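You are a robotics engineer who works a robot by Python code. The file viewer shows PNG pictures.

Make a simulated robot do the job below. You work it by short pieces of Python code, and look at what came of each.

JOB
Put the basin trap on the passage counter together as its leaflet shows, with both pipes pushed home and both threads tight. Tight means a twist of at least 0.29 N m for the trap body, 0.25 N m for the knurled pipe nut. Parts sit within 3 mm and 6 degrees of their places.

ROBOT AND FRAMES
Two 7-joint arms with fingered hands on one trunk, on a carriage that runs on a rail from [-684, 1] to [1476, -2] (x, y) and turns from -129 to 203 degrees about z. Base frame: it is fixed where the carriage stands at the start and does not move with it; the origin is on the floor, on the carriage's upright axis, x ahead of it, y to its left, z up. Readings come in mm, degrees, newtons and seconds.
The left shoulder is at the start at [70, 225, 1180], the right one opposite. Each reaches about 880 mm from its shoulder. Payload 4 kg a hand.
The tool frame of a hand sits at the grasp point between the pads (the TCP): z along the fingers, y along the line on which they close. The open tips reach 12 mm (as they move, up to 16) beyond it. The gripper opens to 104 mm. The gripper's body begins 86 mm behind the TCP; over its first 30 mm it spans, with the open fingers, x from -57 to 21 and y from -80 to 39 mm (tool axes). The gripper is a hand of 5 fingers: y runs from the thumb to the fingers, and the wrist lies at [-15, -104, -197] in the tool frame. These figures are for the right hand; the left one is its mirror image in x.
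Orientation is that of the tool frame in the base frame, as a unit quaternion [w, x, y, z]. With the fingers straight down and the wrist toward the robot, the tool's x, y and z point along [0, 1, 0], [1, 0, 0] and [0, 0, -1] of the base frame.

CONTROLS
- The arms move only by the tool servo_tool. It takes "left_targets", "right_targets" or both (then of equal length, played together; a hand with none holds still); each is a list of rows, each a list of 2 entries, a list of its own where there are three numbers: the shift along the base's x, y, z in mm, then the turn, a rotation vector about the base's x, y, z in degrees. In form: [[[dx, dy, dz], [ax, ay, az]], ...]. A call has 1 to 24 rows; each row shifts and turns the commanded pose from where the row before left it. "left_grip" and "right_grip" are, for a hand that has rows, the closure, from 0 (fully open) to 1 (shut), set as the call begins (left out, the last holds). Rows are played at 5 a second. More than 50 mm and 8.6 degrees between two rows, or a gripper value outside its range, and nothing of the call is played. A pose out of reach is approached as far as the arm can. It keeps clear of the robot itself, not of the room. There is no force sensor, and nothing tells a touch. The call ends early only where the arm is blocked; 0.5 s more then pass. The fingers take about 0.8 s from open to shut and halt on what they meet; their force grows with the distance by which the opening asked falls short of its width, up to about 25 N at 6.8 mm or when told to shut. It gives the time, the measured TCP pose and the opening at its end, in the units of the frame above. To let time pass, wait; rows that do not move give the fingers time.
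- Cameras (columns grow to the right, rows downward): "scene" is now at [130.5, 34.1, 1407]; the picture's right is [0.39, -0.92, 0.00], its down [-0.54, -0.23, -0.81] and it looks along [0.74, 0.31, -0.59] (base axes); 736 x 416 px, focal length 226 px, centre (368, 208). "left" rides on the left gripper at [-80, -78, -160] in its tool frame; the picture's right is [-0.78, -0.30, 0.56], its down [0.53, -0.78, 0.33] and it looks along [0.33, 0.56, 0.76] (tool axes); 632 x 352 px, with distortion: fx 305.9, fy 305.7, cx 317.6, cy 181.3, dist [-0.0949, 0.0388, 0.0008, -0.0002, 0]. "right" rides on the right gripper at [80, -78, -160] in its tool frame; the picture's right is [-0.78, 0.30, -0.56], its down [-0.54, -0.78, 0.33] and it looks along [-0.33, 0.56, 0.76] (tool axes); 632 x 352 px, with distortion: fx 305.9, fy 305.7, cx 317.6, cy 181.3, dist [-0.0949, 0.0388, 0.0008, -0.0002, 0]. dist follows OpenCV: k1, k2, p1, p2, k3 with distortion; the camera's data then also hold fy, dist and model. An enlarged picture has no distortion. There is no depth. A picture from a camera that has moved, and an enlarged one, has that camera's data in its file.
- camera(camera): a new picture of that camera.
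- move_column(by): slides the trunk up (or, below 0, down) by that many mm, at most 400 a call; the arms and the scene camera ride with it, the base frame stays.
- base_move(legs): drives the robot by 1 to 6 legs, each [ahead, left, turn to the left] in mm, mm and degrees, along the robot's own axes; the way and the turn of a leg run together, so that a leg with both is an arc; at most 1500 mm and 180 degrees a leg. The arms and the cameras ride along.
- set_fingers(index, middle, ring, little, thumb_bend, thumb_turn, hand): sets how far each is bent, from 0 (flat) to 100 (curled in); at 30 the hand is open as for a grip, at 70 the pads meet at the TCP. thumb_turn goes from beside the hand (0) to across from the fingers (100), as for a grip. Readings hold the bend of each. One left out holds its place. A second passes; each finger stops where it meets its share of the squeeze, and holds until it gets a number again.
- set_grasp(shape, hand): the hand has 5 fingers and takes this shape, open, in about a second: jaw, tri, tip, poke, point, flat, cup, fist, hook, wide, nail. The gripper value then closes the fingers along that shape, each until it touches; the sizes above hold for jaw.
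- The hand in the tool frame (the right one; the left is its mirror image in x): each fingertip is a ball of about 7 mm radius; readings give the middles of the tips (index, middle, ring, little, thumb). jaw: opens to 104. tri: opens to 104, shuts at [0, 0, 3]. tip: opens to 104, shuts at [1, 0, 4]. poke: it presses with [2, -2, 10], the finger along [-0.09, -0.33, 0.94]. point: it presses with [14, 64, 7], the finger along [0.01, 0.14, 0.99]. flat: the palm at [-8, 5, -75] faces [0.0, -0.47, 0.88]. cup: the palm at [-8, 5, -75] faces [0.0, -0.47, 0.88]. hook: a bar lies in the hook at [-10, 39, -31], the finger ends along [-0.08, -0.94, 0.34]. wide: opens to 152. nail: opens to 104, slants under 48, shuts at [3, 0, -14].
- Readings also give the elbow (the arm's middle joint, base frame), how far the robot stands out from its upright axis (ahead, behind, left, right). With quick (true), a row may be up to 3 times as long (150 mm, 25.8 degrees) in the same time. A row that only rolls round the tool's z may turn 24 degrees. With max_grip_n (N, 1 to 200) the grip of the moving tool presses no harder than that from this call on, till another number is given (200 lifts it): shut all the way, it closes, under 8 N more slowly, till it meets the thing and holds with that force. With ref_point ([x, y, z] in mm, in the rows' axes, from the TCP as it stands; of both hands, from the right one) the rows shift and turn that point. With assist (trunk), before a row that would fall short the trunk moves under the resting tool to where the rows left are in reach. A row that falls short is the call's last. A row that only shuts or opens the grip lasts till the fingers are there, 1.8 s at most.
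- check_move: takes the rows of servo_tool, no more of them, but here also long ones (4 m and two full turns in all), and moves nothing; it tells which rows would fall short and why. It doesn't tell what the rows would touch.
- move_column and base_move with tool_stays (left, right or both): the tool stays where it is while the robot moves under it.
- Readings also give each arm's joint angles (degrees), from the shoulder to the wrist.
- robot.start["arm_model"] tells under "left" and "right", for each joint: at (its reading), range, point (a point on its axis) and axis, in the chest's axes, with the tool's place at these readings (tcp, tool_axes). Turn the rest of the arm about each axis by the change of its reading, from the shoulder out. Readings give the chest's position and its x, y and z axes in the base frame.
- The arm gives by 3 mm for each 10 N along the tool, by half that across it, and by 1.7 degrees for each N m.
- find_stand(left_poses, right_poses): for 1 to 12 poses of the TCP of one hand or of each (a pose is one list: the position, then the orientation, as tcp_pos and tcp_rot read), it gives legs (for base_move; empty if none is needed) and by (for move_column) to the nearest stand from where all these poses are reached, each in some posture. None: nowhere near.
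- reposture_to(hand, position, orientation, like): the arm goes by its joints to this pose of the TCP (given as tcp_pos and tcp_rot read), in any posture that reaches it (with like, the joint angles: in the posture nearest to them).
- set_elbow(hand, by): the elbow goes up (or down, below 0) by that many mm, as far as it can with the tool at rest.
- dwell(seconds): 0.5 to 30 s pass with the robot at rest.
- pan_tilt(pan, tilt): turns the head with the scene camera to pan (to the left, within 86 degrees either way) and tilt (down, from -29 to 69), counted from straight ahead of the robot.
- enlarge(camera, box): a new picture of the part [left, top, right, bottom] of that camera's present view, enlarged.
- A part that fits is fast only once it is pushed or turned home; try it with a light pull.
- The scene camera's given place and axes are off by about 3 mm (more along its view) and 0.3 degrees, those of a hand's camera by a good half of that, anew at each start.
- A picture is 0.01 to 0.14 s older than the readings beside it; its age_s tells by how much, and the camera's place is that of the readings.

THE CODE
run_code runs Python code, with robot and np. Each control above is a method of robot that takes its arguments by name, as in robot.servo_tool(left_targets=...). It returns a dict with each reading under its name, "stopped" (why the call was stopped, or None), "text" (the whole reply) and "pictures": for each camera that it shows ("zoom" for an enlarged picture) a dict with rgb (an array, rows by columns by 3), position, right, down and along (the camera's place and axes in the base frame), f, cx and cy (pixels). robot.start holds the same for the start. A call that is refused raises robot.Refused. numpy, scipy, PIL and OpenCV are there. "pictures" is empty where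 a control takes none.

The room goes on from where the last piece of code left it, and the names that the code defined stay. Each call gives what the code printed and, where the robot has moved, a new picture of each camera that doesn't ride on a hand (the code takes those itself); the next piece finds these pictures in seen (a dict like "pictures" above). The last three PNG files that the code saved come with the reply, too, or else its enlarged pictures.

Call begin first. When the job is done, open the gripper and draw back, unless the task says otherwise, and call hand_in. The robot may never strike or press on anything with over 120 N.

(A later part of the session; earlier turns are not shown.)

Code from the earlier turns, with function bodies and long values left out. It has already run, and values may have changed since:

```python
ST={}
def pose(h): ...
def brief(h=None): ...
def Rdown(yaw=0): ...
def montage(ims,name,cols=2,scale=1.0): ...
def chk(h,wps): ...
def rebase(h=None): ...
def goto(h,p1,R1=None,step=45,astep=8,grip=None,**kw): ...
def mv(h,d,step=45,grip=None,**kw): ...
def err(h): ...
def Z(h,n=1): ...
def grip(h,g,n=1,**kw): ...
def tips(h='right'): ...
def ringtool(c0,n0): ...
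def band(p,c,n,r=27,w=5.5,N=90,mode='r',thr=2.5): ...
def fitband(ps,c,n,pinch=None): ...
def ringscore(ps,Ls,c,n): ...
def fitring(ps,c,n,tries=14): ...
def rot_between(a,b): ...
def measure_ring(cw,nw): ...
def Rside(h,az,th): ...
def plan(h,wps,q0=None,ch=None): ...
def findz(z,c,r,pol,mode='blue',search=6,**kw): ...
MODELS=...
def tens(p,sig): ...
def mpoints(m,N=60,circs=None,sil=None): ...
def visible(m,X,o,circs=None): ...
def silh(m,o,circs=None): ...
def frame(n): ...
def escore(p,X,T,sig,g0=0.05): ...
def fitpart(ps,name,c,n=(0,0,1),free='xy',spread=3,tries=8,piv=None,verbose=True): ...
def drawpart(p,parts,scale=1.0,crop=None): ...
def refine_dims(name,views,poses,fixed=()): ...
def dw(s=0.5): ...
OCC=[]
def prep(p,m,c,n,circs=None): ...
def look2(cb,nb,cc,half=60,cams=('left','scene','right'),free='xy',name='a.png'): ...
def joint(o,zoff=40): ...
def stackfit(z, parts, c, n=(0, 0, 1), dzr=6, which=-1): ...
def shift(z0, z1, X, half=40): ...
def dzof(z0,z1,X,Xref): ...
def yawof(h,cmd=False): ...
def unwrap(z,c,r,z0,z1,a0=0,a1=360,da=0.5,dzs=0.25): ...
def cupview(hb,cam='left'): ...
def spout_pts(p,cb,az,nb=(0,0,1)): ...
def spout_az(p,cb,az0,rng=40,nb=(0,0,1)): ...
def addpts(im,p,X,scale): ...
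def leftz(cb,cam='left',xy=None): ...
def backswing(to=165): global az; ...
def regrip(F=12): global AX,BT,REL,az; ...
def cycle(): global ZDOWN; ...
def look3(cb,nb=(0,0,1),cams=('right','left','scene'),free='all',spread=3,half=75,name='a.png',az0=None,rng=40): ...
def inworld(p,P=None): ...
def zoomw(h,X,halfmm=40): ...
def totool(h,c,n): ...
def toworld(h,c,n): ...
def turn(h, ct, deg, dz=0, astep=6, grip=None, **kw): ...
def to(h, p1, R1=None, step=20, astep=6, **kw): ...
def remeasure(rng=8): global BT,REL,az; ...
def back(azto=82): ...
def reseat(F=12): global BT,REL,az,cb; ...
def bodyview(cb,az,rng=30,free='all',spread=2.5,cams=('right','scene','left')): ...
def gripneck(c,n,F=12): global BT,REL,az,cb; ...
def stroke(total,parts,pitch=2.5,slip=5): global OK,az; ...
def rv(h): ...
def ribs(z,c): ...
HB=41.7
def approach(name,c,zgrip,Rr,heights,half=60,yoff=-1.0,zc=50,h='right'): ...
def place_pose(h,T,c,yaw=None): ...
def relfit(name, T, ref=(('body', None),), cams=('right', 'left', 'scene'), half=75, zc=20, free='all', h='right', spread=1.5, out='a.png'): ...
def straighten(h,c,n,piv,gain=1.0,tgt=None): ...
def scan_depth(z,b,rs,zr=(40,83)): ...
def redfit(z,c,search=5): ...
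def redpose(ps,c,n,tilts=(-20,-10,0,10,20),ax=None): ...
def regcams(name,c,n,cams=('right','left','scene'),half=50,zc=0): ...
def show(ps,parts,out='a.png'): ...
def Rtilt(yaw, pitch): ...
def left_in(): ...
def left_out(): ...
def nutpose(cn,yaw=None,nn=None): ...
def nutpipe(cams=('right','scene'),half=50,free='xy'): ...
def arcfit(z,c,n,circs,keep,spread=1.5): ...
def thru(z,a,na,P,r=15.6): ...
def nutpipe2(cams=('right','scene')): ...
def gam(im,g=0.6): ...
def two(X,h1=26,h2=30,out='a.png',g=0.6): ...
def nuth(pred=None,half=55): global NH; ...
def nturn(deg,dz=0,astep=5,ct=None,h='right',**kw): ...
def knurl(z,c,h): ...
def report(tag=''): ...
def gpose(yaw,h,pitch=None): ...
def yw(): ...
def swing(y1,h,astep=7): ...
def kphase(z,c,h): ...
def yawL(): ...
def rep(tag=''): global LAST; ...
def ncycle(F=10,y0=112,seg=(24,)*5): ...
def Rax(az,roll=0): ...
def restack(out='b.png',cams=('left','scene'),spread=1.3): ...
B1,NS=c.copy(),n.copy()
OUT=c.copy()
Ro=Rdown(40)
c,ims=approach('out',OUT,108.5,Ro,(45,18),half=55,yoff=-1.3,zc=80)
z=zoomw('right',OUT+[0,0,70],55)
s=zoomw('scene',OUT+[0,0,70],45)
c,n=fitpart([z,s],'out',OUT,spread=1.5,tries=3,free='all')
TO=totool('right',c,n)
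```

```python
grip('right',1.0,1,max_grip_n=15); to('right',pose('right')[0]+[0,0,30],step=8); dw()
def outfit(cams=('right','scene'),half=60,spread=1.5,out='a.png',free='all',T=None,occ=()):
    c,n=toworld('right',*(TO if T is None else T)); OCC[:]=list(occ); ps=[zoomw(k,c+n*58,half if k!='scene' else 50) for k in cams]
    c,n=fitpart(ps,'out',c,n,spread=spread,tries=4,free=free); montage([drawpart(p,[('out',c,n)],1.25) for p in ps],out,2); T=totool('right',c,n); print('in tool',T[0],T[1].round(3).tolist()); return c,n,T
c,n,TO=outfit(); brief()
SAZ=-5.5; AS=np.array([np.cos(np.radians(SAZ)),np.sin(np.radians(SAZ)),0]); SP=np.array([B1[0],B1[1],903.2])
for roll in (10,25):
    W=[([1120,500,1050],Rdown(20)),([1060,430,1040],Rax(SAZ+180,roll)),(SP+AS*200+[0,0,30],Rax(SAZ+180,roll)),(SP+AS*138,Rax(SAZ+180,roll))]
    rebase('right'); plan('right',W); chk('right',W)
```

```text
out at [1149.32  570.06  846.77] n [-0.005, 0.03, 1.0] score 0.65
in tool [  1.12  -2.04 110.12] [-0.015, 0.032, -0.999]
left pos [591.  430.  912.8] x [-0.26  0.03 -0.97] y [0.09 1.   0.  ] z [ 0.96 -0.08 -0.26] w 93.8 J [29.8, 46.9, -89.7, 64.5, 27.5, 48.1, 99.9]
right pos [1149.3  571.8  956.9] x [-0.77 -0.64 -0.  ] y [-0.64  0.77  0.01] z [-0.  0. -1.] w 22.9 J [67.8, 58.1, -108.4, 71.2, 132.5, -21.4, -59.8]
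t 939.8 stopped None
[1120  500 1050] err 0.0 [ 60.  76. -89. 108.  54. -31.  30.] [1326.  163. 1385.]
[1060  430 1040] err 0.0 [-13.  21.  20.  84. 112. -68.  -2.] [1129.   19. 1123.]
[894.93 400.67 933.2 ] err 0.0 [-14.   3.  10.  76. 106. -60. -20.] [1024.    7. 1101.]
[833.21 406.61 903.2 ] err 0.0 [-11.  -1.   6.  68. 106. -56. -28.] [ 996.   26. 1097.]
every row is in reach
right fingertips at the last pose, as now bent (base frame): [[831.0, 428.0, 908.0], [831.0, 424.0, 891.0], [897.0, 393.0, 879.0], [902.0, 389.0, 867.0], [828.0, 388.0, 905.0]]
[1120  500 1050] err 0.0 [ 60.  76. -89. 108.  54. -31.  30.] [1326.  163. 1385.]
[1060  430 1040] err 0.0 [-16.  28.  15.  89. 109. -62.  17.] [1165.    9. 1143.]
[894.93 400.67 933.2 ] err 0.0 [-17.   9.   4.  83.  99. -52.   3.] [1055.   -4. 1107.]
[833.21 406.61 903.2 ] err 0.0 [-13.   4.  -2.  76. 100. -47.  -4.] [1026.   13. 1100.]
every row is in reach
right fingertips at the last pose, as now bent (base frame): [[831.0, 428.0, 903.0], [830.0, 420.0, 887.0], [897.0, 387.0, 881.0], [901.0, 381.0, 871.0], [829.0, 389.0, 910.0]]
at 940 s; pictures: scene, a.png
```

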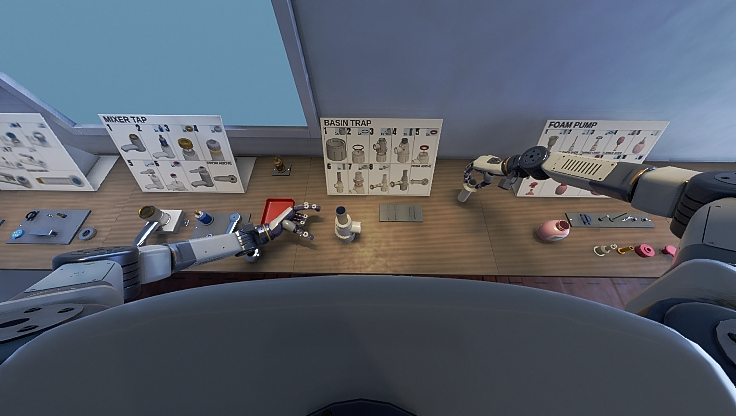

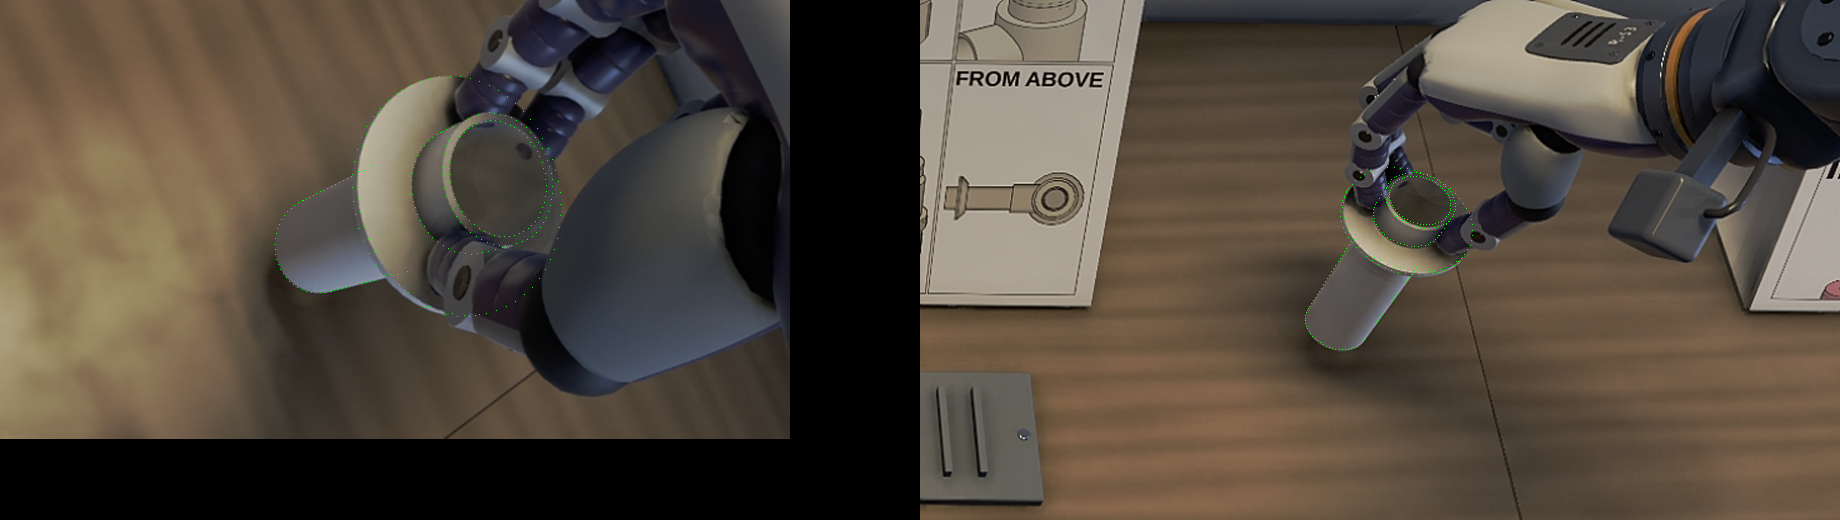

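```python
ROLL=20; RO=Rax(SAZ+180,ROLL)
goto('right',[1120,500,1040],Rdown(20),step=20,astep=5); goto('right',[1040,420,1010],RO,step=15,astep=5); dw(); brief(); print(ST['right_elbow'])
c,n,T=outfit(spread=2.5); print(n)
```

```text
left pos [592.4 428.1 913.3] x [-0.26  0.03 -0.97] y [0.09 1.   0.  ] z [ 0.96 -0.08 -0.26] w 93.8 J [29.7, 46.7, -89.7, 64.1, 27.5, 48.3, 99.9]
right pos [1039.8  418.7 1009.6] x [0.03 0.34 0.94] y [ 0.08  0.94 -0.34] z [-1.    0.09 -0.  ] w 23.3 J [-17.0, 43.8, -9.6, 84.6, 144.1, -45.2, -11.3]
t 947.7 stopped None
[1235.9, 21.1, 1195.7]
out at [ 931.23  425.57 1009.56] n [0.998, -0.06, 0.005] score 0.68
in tool [ -0.87  -2.66 108.75] [0.014, 0.026, -1.0]
[ 1.   -0.06  0.01]
at 948 s; pictures: scene, a.png
```

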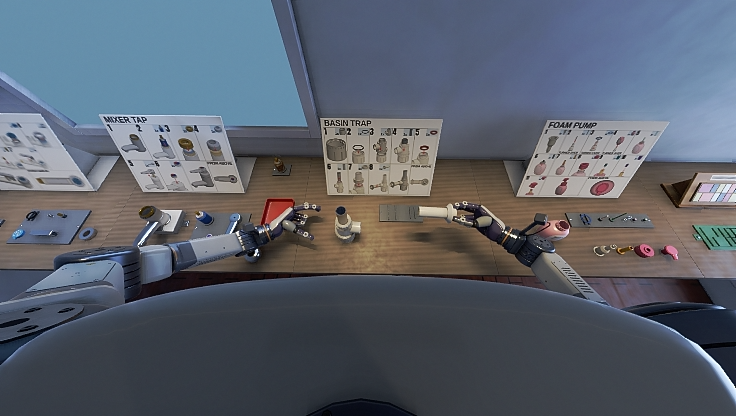

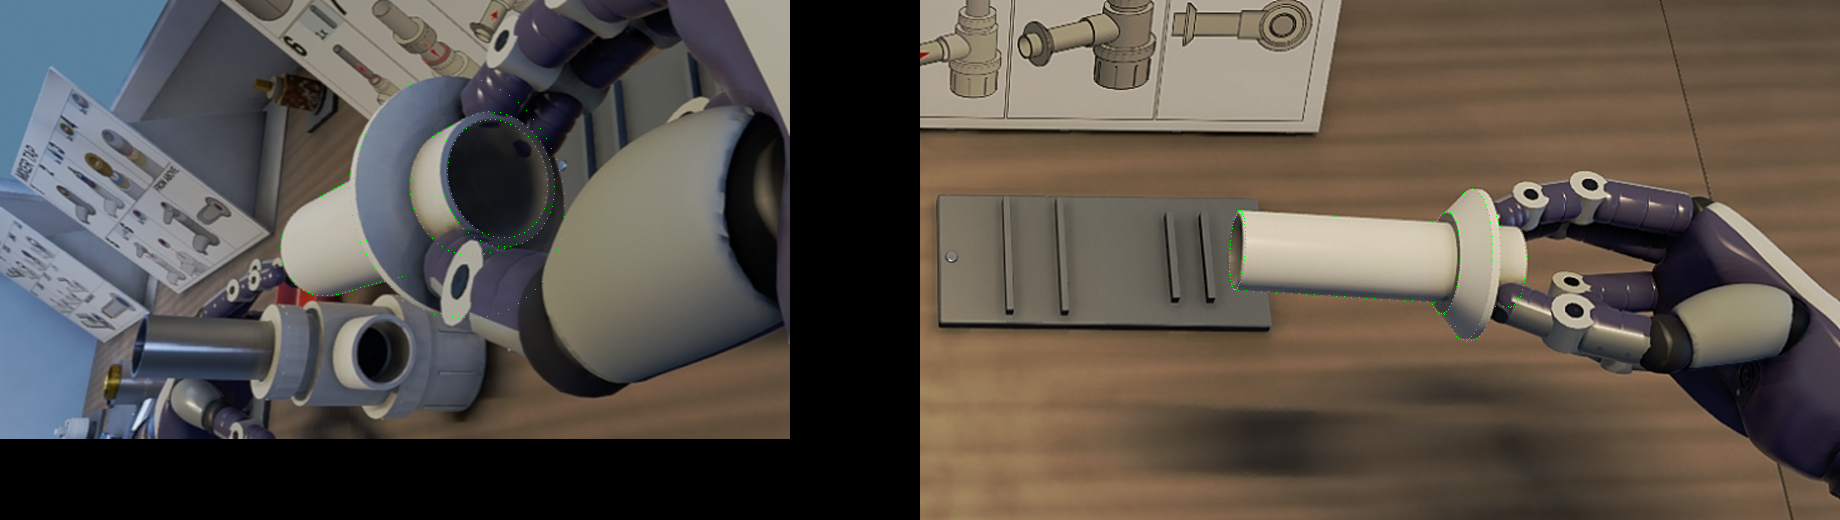

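```python
TO=T; RLB=Rside('left',SAZ,15); PL=SP-RLB.apply([0,-1.3,3.7])-AS*3.0
to('left',PL-AS*60+[0,0,4],RLB,step=12); goto('left',PL-AS*15,step=10); dw()
OCC.clear(); z=zoomw('left',B1+[0,0,70],75); c,n=fitpart(z,'stk',B1,(0,0,1),spread=1.3,tries=3); p,Rr=pose('left'); print(p,(p+Rr.apply(tips('left')))-(c+[0,0,41.5]))
montage([drawpart(z,[('stk',c,n)],1.25),zoomw('scene',B1+[0,0,60],70)['rgb']],'a.png',2); brief()
```

```text
stk at [694.87 419.71 861.97] n [0.0, 0.0, 1.0] score 0.64
[675.  424.1 902.9] [[ -9.43  57.55   6.84]
 [-12.98  57.5   -8.98]
 [-80.25   3.16 -10.12]
 [-90.02   1.94 -19.34]
 [-22.12 -49.92  -3.05]]
left pos [675.  424.1 902.9] x [-0.26  0.03 -0.97] y [0.09 1.   0.  ] z [ 0.96 -0.08 -0.26] w 93.8 J [26.8, 40.1, -86.2, 67.7, 29.5, 39.2, 93.3]
right pos [1040.1  418.9 1009.5] x [0.03 0.34 0.94] y [ 0.08  0.94 -0.34] z [-1.    0.09 -0.  ] w 23.1 J [-17.0, 43.8, -9.6, 84.6, 144.1, -45.2, -11.3]
t 950.9 stopped None
at 951 s; pictures: scene, a.png
```

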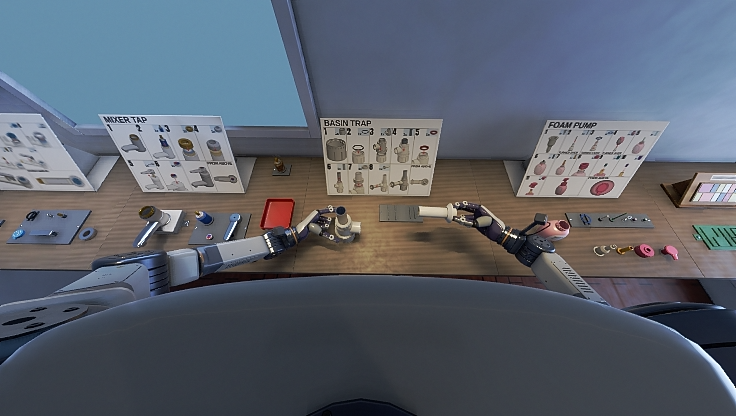

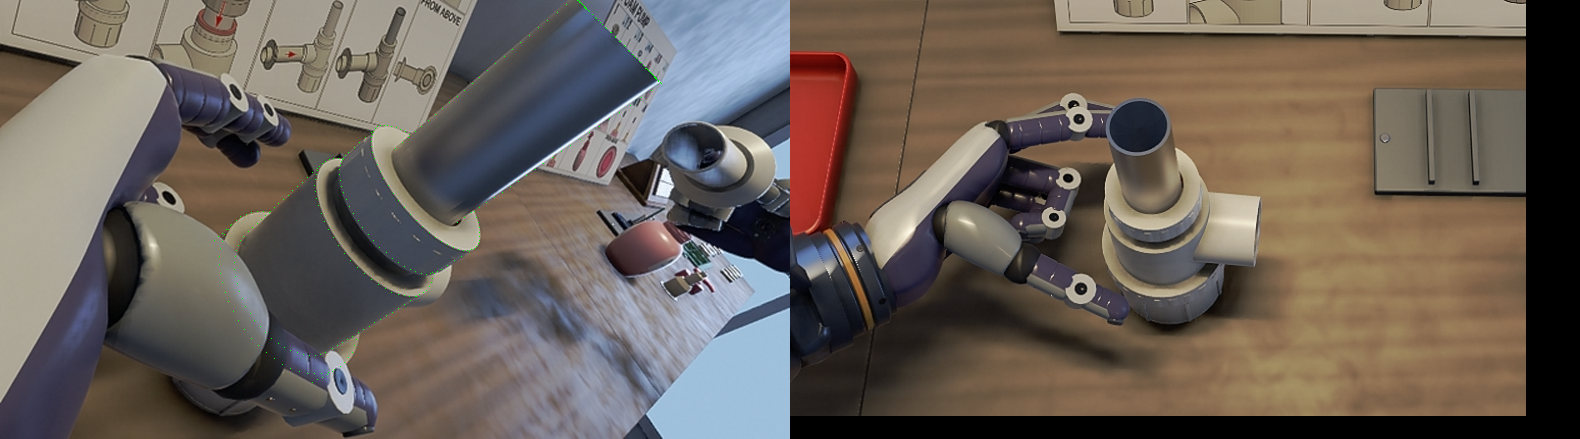

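```python
rebase('left'); mv('left',AS*14.5+[0,-0.6,0.3],step=5); dw()
p,Rr=pose('left'); print(p,(p+Rr.apply(tips('left')))[[0,1,4]]-(c+[0,0,41.5]))
grip('left',0.33,1,max_grip_n=4); grip('left',1.0,2,max_grip_n=4); dw(); print(ST['left_grip_width']); grip('left',1.0,2,max_grip_n=22); dw(); brief()
c,n=restack('a.png',cams=('left','scene','right'),spread=1.5); B1,NS=c.copy(),n.copy(); print('cup bottom',c-n*HB); p,Rr=pose('left'); print((p+Rr.apply(tips('left')))[[0,1,4]]-(c+n*41.5))
```

```text
[688.2 421.8 904.3] [[  3.77  55.25   8.24]
 [  0.22  55.2   -7.58]
 [ -8.92 -52.22  -1.65]]
52.4
left pos [688.  421.7 904. ] x [-0.26  0.03 -0.97] y [0.09 1.   0.  ] z [ 0.96 -0.08 -0.26] w 46.0 J [26.1, 39.4, -85.4, 69.0, 29.9, 37.4, 91.9]
right pos [1040.   418.9 1009.6] x [0.03 0.34 0.94] y [ 0.08  0.94 -0.34] z [-1.    0.09 -0.  ] w 22.8 J [-17.0, 43.8, -9.6, 84.6, 144.1, -45.2, -11.3]
t 956.9 stopped None
stk at [695.95 418.61 862.27] n [-0.001, 0.003, 1.0] score 0.68
cup bottom [695.99 418.5  820.57]
[[  1.17  33.78   8.76]
 [ -3.86  33.47  -8.23]
 [ -8.16 -32.03  -0.42]]
at 957 s; pictures: scene, a.png
```

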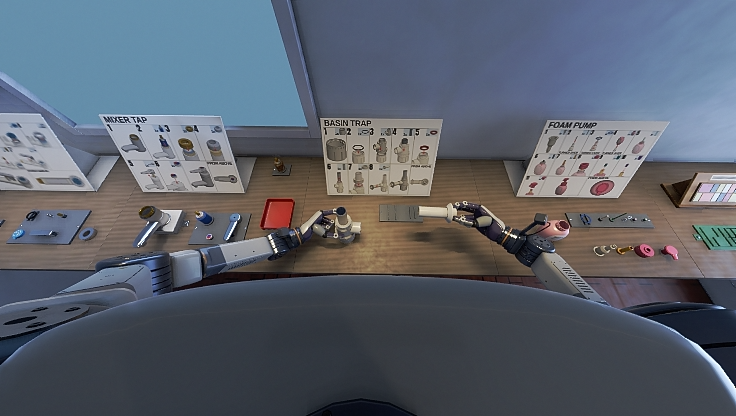

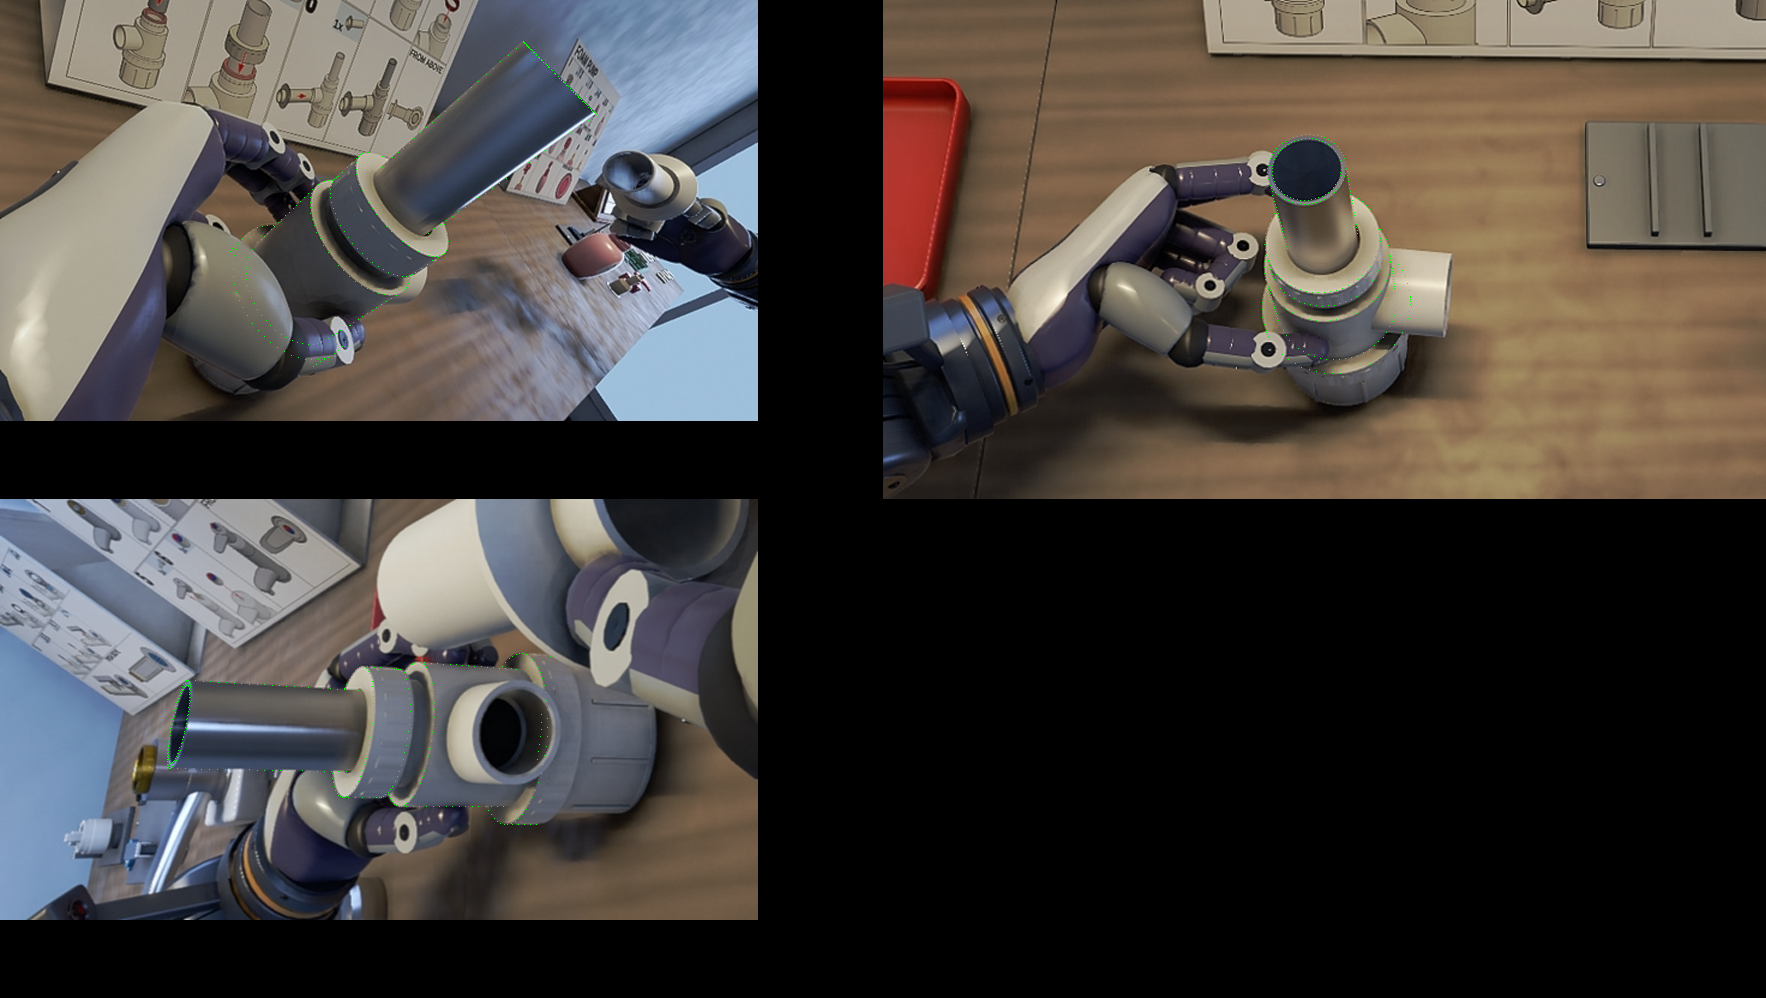

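```python
MODELS['spout']=dict(circ=[[0,19.5],[0,17.1]],sol=lambda c:[(-24,0,19.5)])
MO=B1+NS*41.5+AS*55; MA=AS.copy()
def outpose(tip,axis,T=None,Rr=None):
    T=TO if T is None else T; Rr=RO if Rr is None else Rr
    Rr=rot_between(Rr.apply(T[1]),axis)*Rr; return np.array(tip)-Rr.apply(T[0]),Rr
p,Rr=outpose(MO+MA*70+[0,0,30],MA); to('right',p,Rr,step=15); goto('right',*outpose(MO+MA*32,MA),step=10); dw(); brief(); print(ST['right_elbow'])
def both(cams=('right','scene'),out='a.png',fs='all'):
    global TO,MO,MA
    c,n=toworld('right',*TO); ps=[zoomw(k,(MO+c+n*70)/2,62 if k!='scene' else 50) for k in cams]
    OCC[:]=[('spout',MO,MA)]; c,n=fitpart(ps,'out',c,n,spread=1.5,tries=4,free='all',verbose=False)
    OCC[:]=[('out',c,n)]; m,a=fitpart(ps,'spout',MO,MA,spread=1.5,tries=4,free=fs,verbose=False,piv=0)
    OCC[:]=[('out',c,n),('spout',m,a)]; ims=[drawpart(p,[('out',c,n),('spout',m,a)],1.4 if p['cam']!='scene' else 1.6) for p in ps]
    montage([i[:,:900] if i.shape[1]<1000 else i[85:578,140:1040] for i in ims],out,2)
    lat=np.cross([0,0,1],a); d=c-m; azel=lambda v:np.degrees([np.arctan2(v[1],v[0]),np.arcsin(v[2])])
    print('mouth',m,'az/el',azel(a),'| tip',c,'az/el',azel(n),'| gap %.1f side %.1f up %.1f'%(d@a,d@lat,d@np.cross(a,lat)))
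    return c,n,m,a,ps
c,n,m,a,ps=both(); print(MO,totool('right',c,n))
```

```text
left pos [688.2 421.8 904.1] x [-0.26  0.03 -0.97] y [0.09 1.   0.  ] z [ 0.96 -0.08 -0.26] w 45.9 J [26.1, 39.4, -85.4, 69.0, 29.9, 37.4, 91.9]
right pos [888.6 399.8 902.8] x [0.05 0.34 0.94] y [ 0.12  0.93 -0.34] z [-0.99  0.13  0.  ] w 22.5 J [-13.1, 20.2, -15.6, 73.6, 132.9, -39.6, -22.8]
t 961.6 stopped None
[1115.6, 24.4, 1116.4]
mouth [750.48 413.86 902.38] az/el [-1.95 -2.95] | tip [781.44 411.57 903.24] az/el [-6.12  0.63] | gap 30.9 side -1.2 up 2.5
[750.66 413.45 903.77] (array([ -0.55,  -2.45, 107.78]), array([ 0.02,  0.02, -1.  ]))
at 962 s; pictures: scene, a.png
```

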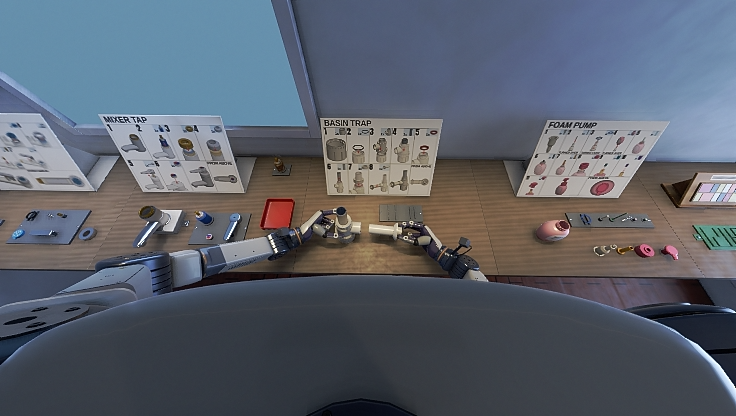

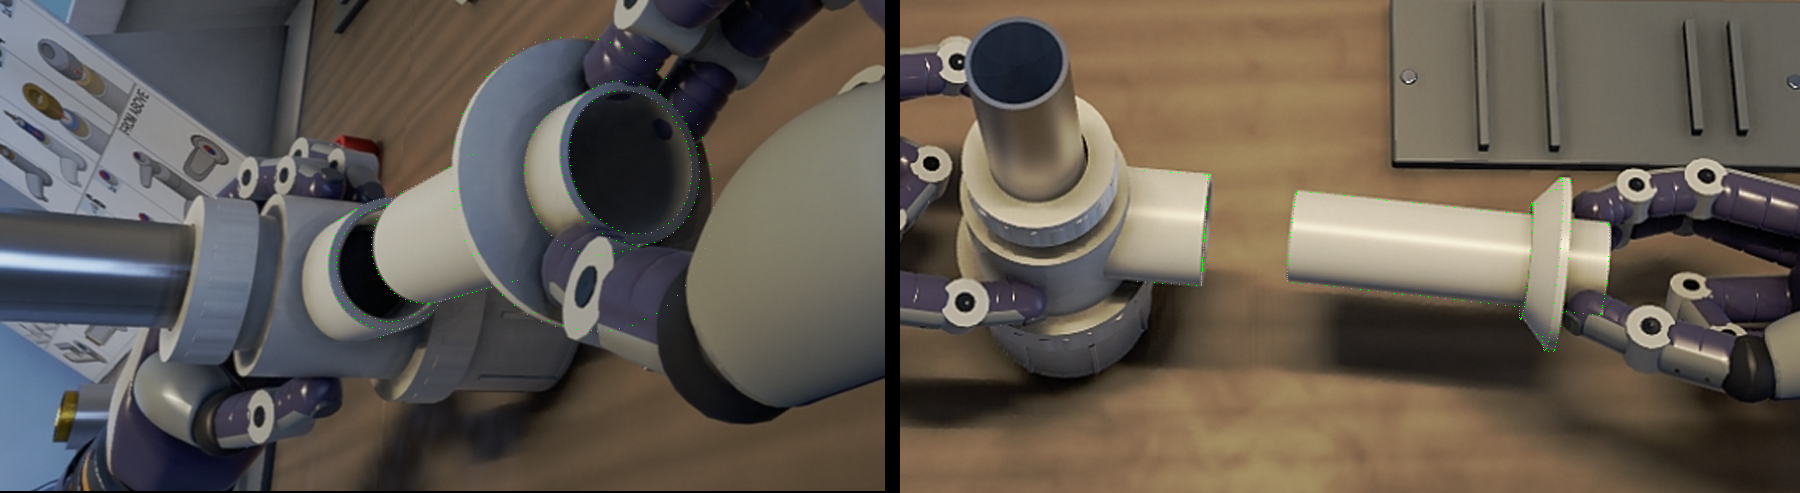

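```python
TO=totool('right',c,n); MA=np.array([np.cos(np.radians(-5.2)),np.sin(np.radians(-5.2)),0]); MO=np.array([750.5,413.8,902.8])
rebase('right'); goto('right',*outpose(MO+MA*7,MA,Rr=pose('right')[1]),step=4,astep=1); dw()
c,n,m,a,ps=both(fs='xyz'); print(err('right'))
```

```text
mouth [751.17 414.09 903.67] az/el [-5.2  0. ] | tip [758.28 413.14 903.1 ] az/el [-4.12  0.54] | gap 7.2 side -0.3 up -0.6
(array([0.2 , 1.87, 1.52]), array([-0.24, -0.03,  0.05]))
at 964 s; pictures: scene, a.png
```

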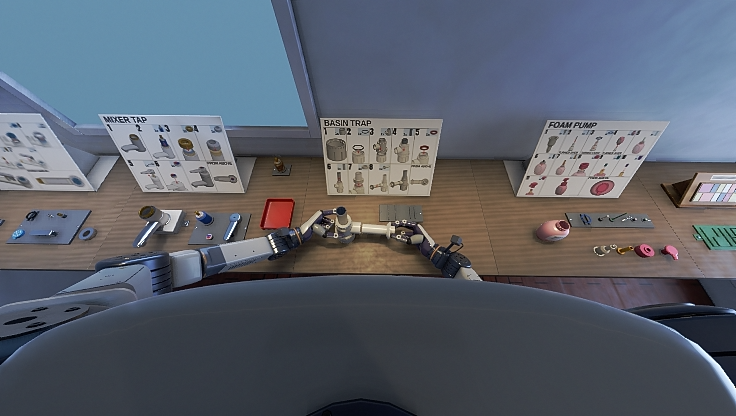

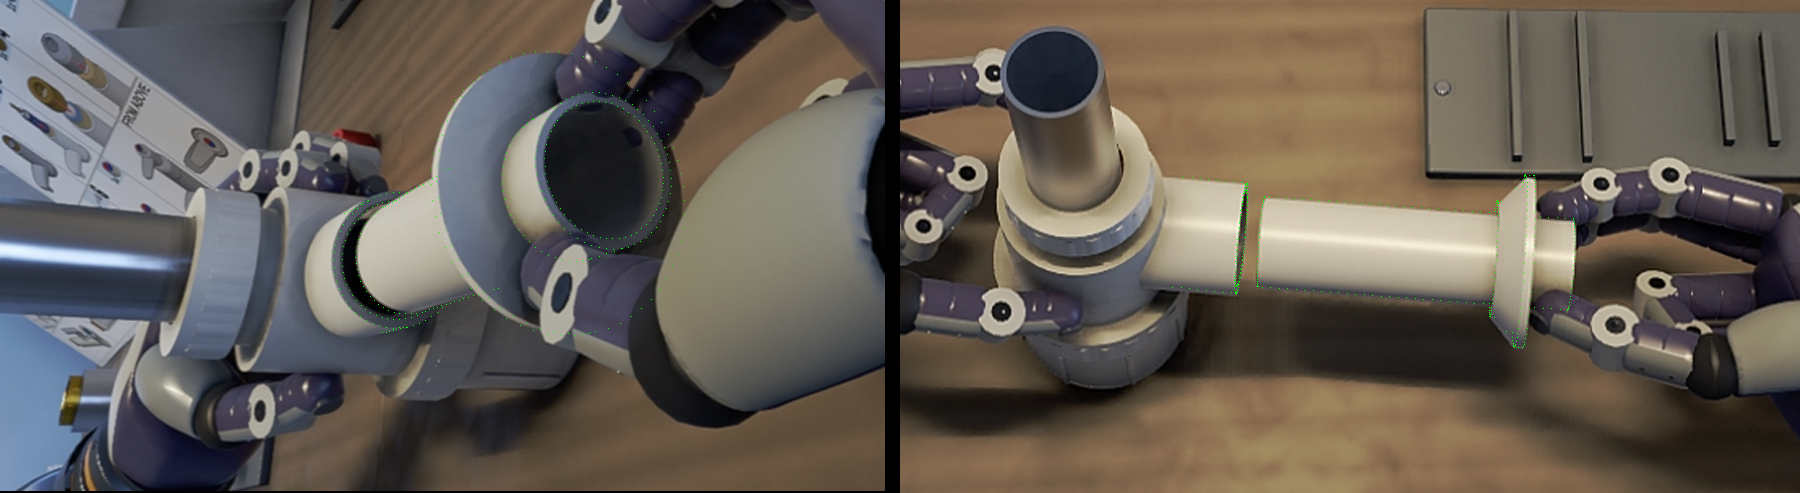

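```python
TO=totool('right',c,n); MO=m.copy(); LAT=np.cross([0,0,1],MA)
mv('right',-MA*5.3+LAT*0.3+[0,0,0.3],step=2); dw(); c,n,m,a,ps=both(fs='xyz'); print(err('right'))
```

```text
mouth [751.26 413.99 903.15] az/el [-5.2  0. ] | tip [753.99 414.02 901.57] az/el [-4.38  1.66] | gap 2.7 side 0.3 up -1.6
(array([1.36, 1.49, 1.62]), array([-0.26, -0.11,  0.06]))
at 966 s; pictures: scene, a.png
```

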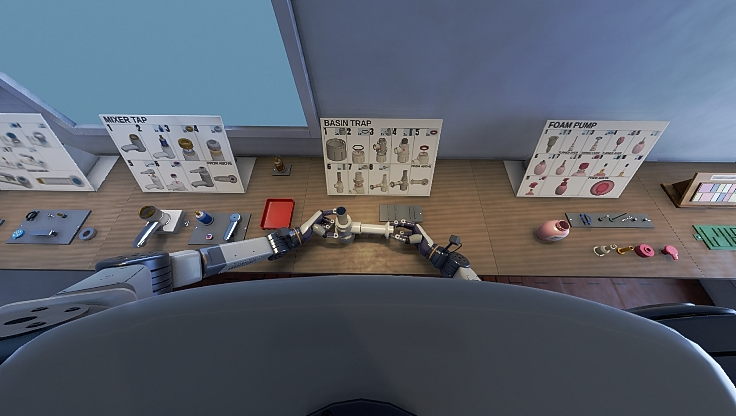

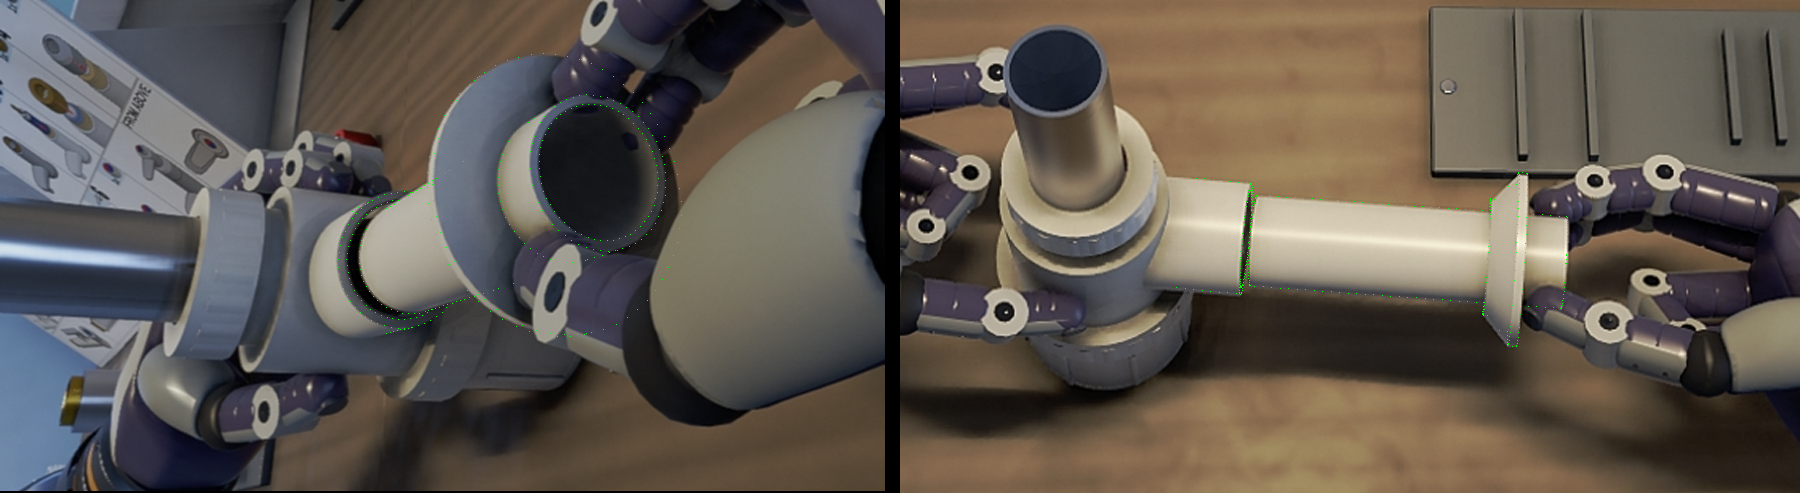

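```python
TO=totool('right',c,n); MO=m.copy()
mv('right',-MA*0.8+[0,0,1.3],step=2); dw(); c,n,m,a,ps=both(fs='xyz',out='b.png'); print(err('right')[0],pose('left')[0]); TO=totool('right',c,n)
d=c-m
if np.linalg.norm(d-MA*(d@MA))<1.0:
    mv('right',-MA*5.5,step=1.2); dw(); c,n,m,a,ps=both(fs='xyz'); print(err('right')[0],pose('left')[0],ST['right_grip_width'])
```

```text
mouth [750.66 415.52 900.36] az/el [-5.2  0. ] | tip [752.89 413.58 902.47] az/el [-4.28  1.65] | gap 2.4 side -1.7 up 2.1
[1.65 0.92 1.62] [688.1 421.6 904.3]
at 967 s; pictures: scene, b.png
```

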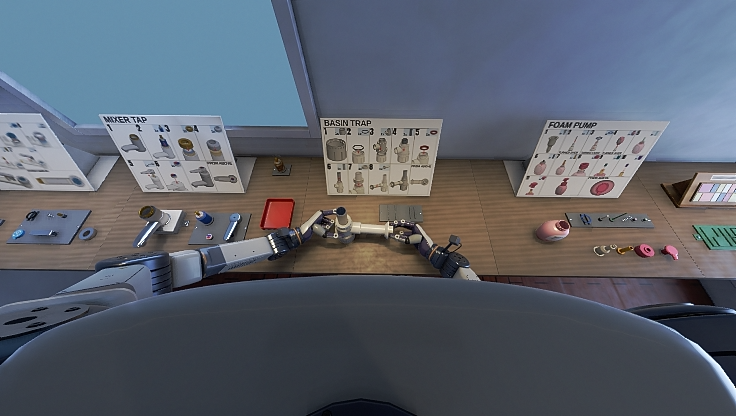

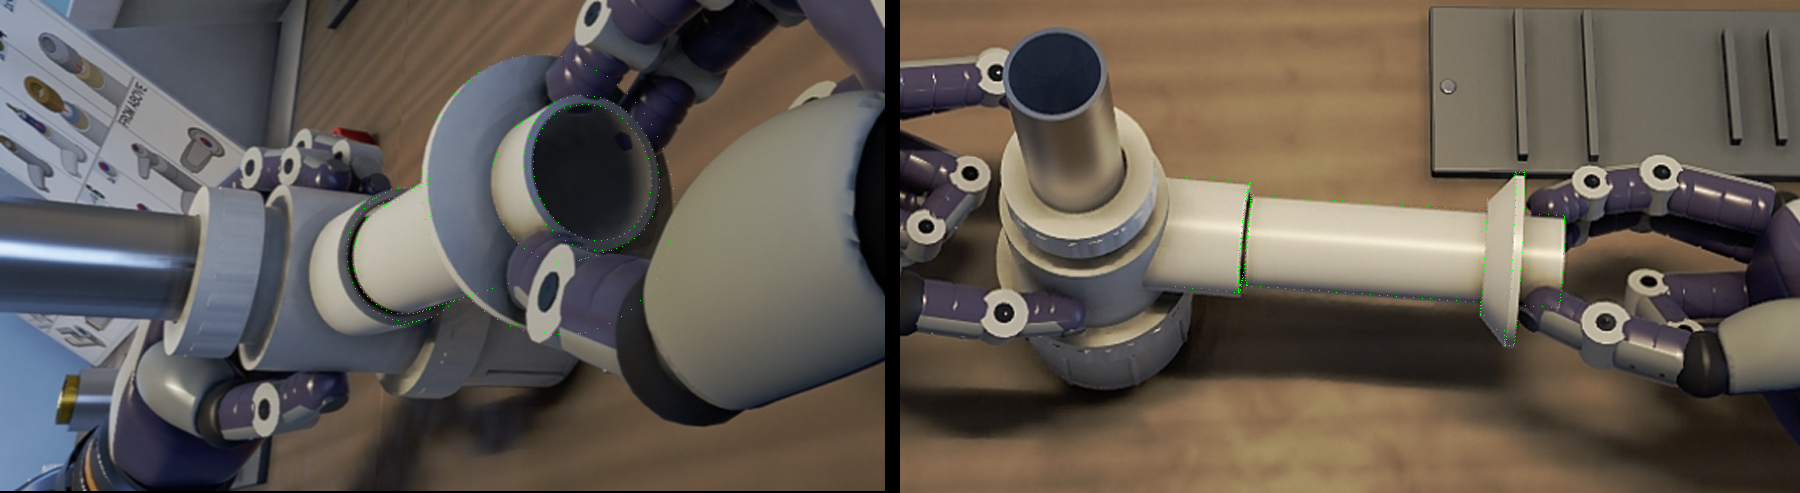

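```python
mv('right',-MA*5.5+[0,0.1,0.3],step=1.2); dw()
def state(out='a.png'):
    global TO,B1,NS
    c,n=toworld('right',*TO); ps=[zoomw(k,(MO+c+n*70)/2-MA*10,66 if k!='scene' else 50) for k in ('right','scene')]
    ps2=[zoomw('left',B1+NS*75,85),ps[1],ps[0]]; OCC[:]=[('out',c,n),('spout',MO,MA)]; b,nb=fitpart(ps2,'stk',B1,NS,free='all',spread=1.3,tries=3,verbose=False); B1,NS=b,nb
    mo=b+nb*41.3+MA*55; OCC[:]=[('spout',mo,MA),('stk',b,nb)]; c,n=fitpart(ps,'out',c,n,spread=1.5,tries=4,free='all',verbose=False,piv=95); TO=totool('right',c,n)
    OCC[:]=[('out',c,n),('spout',mo,MA),('stk',b,nb)]; ims=[drawpart(p,OCC[:],1.4 if p['cam']!='scene' else 1.6) for p in ps]
    montage([i[:,:900] if i.shape[1]<1000 else i[85:578,140:1040] for i in ims],out,2)
    azel=lambda v:np.degrees([np.arctan2(v[1],v[0]),np.arcsin(v[2])]); ax=b+nb*41.3; d=c-ax
    print('body',b,'lean',np.degrees(nb[:2]).round(1),'| pipe az/el',azel(n).round(1),'end from axis %.1f side %.1f up %.1f'%(d@MA,d@LAT,d[2]),'| in tool',TO[0].round(1),'errR %.1f'%(err('right')[0]@MA),err('right')[0].round(1),'L',pose('left')[0],'w',ST['right_grip_width'],ST['left_grip_width'])
    return c,n
c,n=state()
```

```text
body [696.19 418.35 862.68] lean [-0.3  0.1] | pipe az/el [-4.2  0.9] end from axis 51.4 side 0.2 up 0.4 | in tool [ -3.6  -3.2 108.2] errR 1.8 [1.9 1.3 2.3] L [688.1 421.8 904.3] w 23.9 45.1
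at 968 s; pictures: scene, a.png
```

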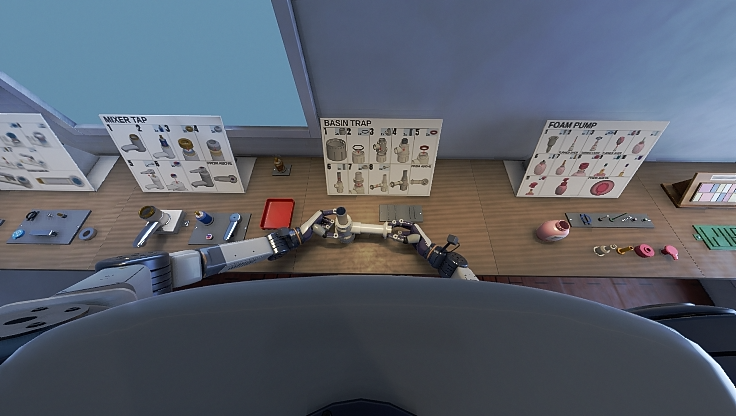

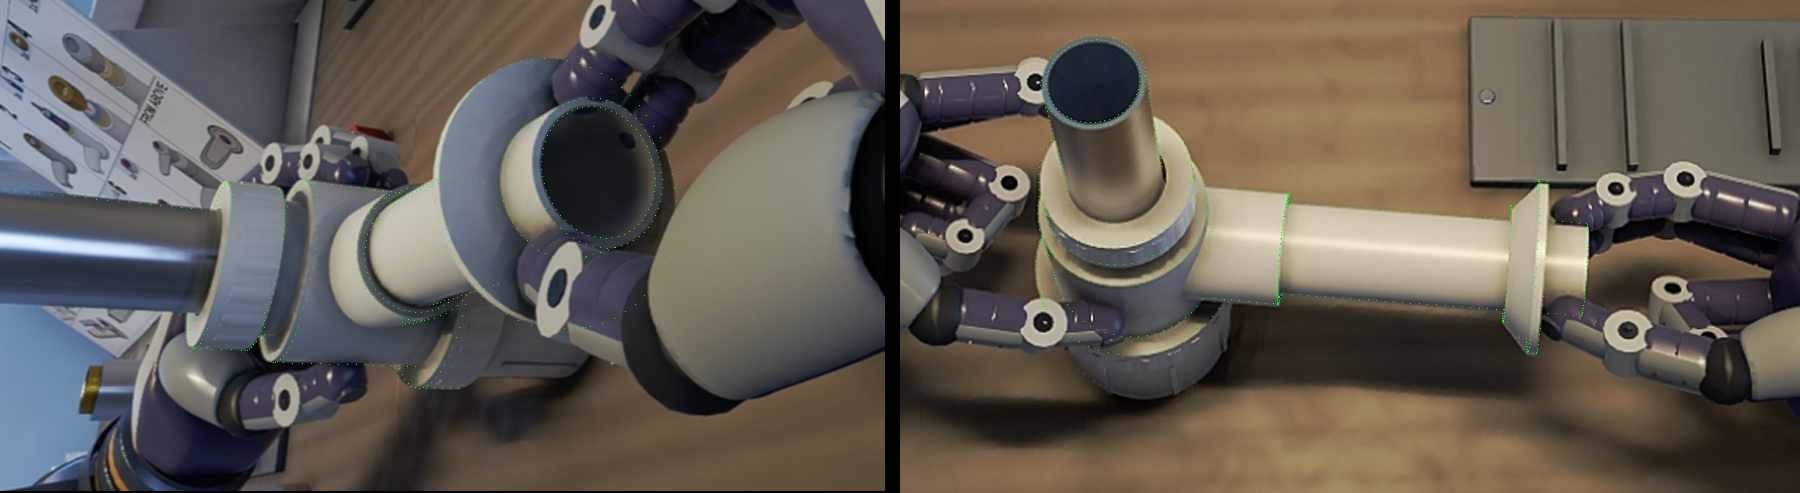

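```python
grip('right',1.0,1,max_grip_n=20); grip('left',1.0,1,max_grip_n=25)
mv('right',-MA*5-LAT*1.0+[0,0,-1.2],step=1.5); dw(); c,n=state('b.png')
if (c-B1)@MA<48.5:
    mv('right',-MA*6,step=1.5); dw(); c,n=state()
```

```text
body [696.53 418.26 862.28] lean [-0.4 -0.1] | pipe az/el [-4.3  0.7] end from axis 45.8 side 0.4 up -1.3 | in tool [ -3.   -2.6 108.8] errR 2.1 [2.2 1.4 1.4] L [688.1 421.7 904.2] w 22.4 44.3
body [696.26 418.5  862.4 ] lean [-0.2 -0. ] | pipe az/el [-3.6 -0.3] end from axis 40.5 side -0.3 up 0.3 | in tool [ -1.6  -4.6 107.5] errR 1.2 [1.5 2.7 0.8] L [688.1 421.9 904. ] w 23.1 44.4
at 973 s; pictures: scene, b.png, a.png
```

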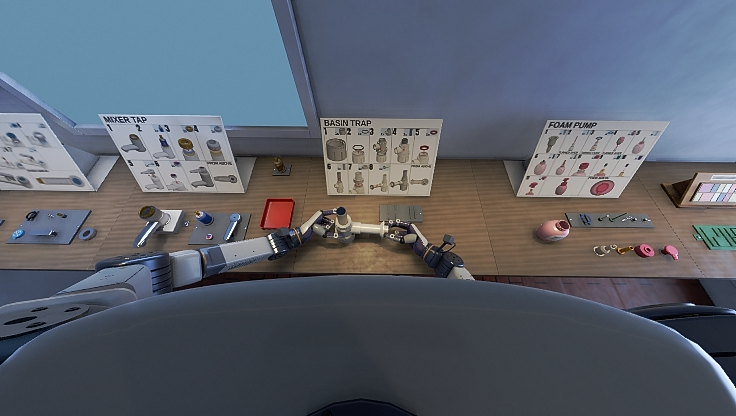

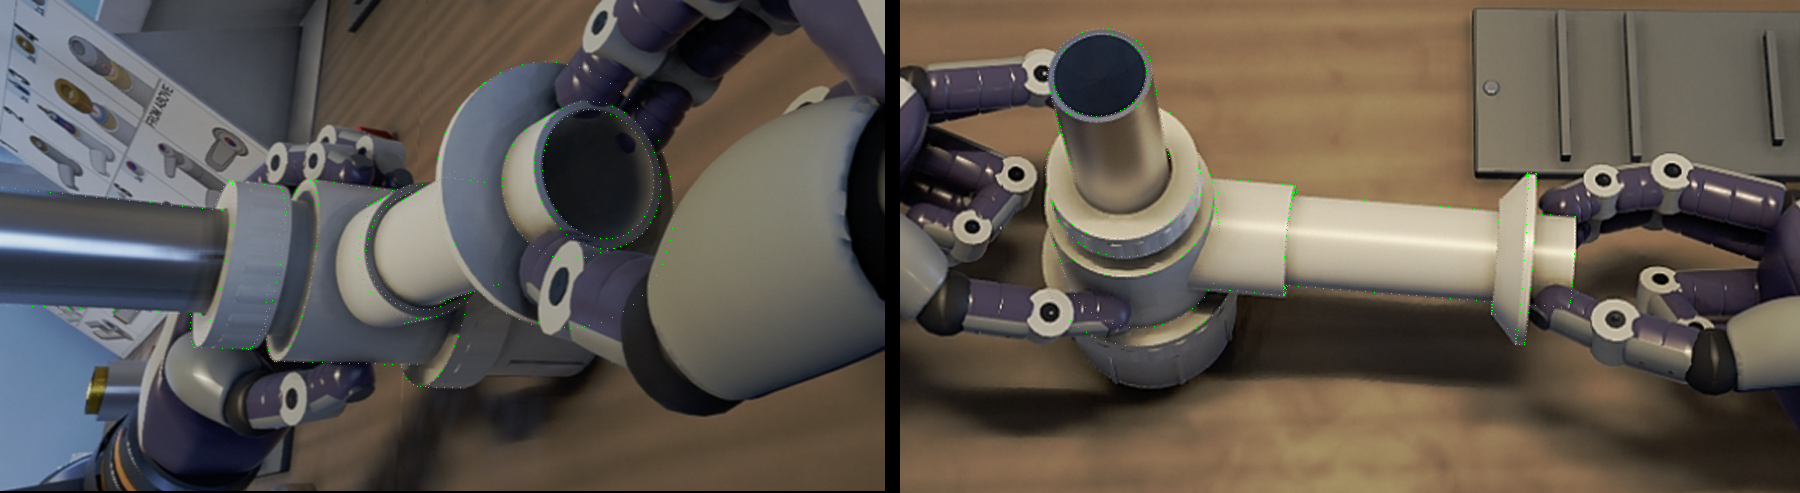

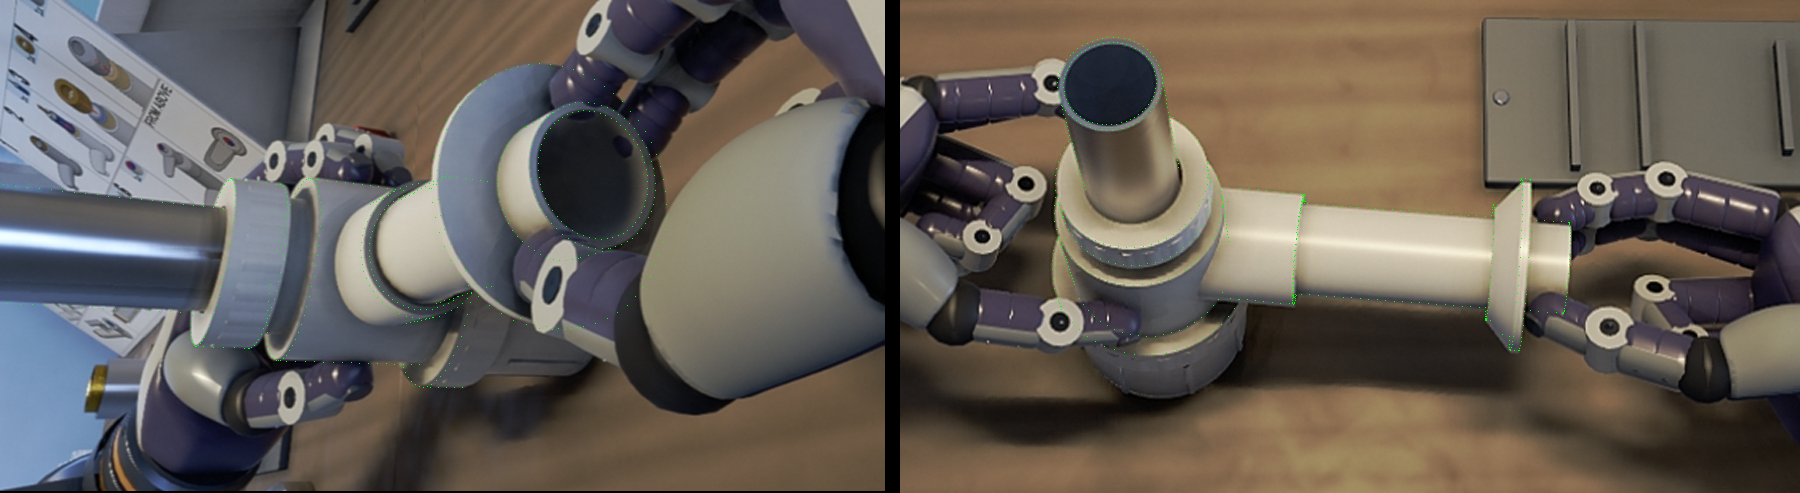

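```python
mv('right',-MA*5-LAT*1.2,step=1.5); dw(); c,n=state('b.png')
mv('right',-MA*4,step=1.3); dw(); c,n=state()
```

```text
body [696.14 417.83 862.3 ] lean [-0.2  0.1] | pipe az/el [-5.1 -0.3] end from axis 35.7 side -0.4 up 0.2 | in tool [ -0.8  -2.5 107.8] errR 1.7 [1.8 0.7 0.7] L [688.1 421.7 904. ] w 21.5 44.4
body [696.61 418.99 862.43] lean [-0.3 -0.2] | pipe az/el [-4.6  0.5] end from axis 30.9 side 0.3 up -0.7 | in tool [ -2.7  -2.4 108.7] errR 2.1 [2.3 2.7 1.8] L [688.1 421.9 904. ] w 21.9 44.4
at 976 s; pictures: scene, b.png, a.png
```

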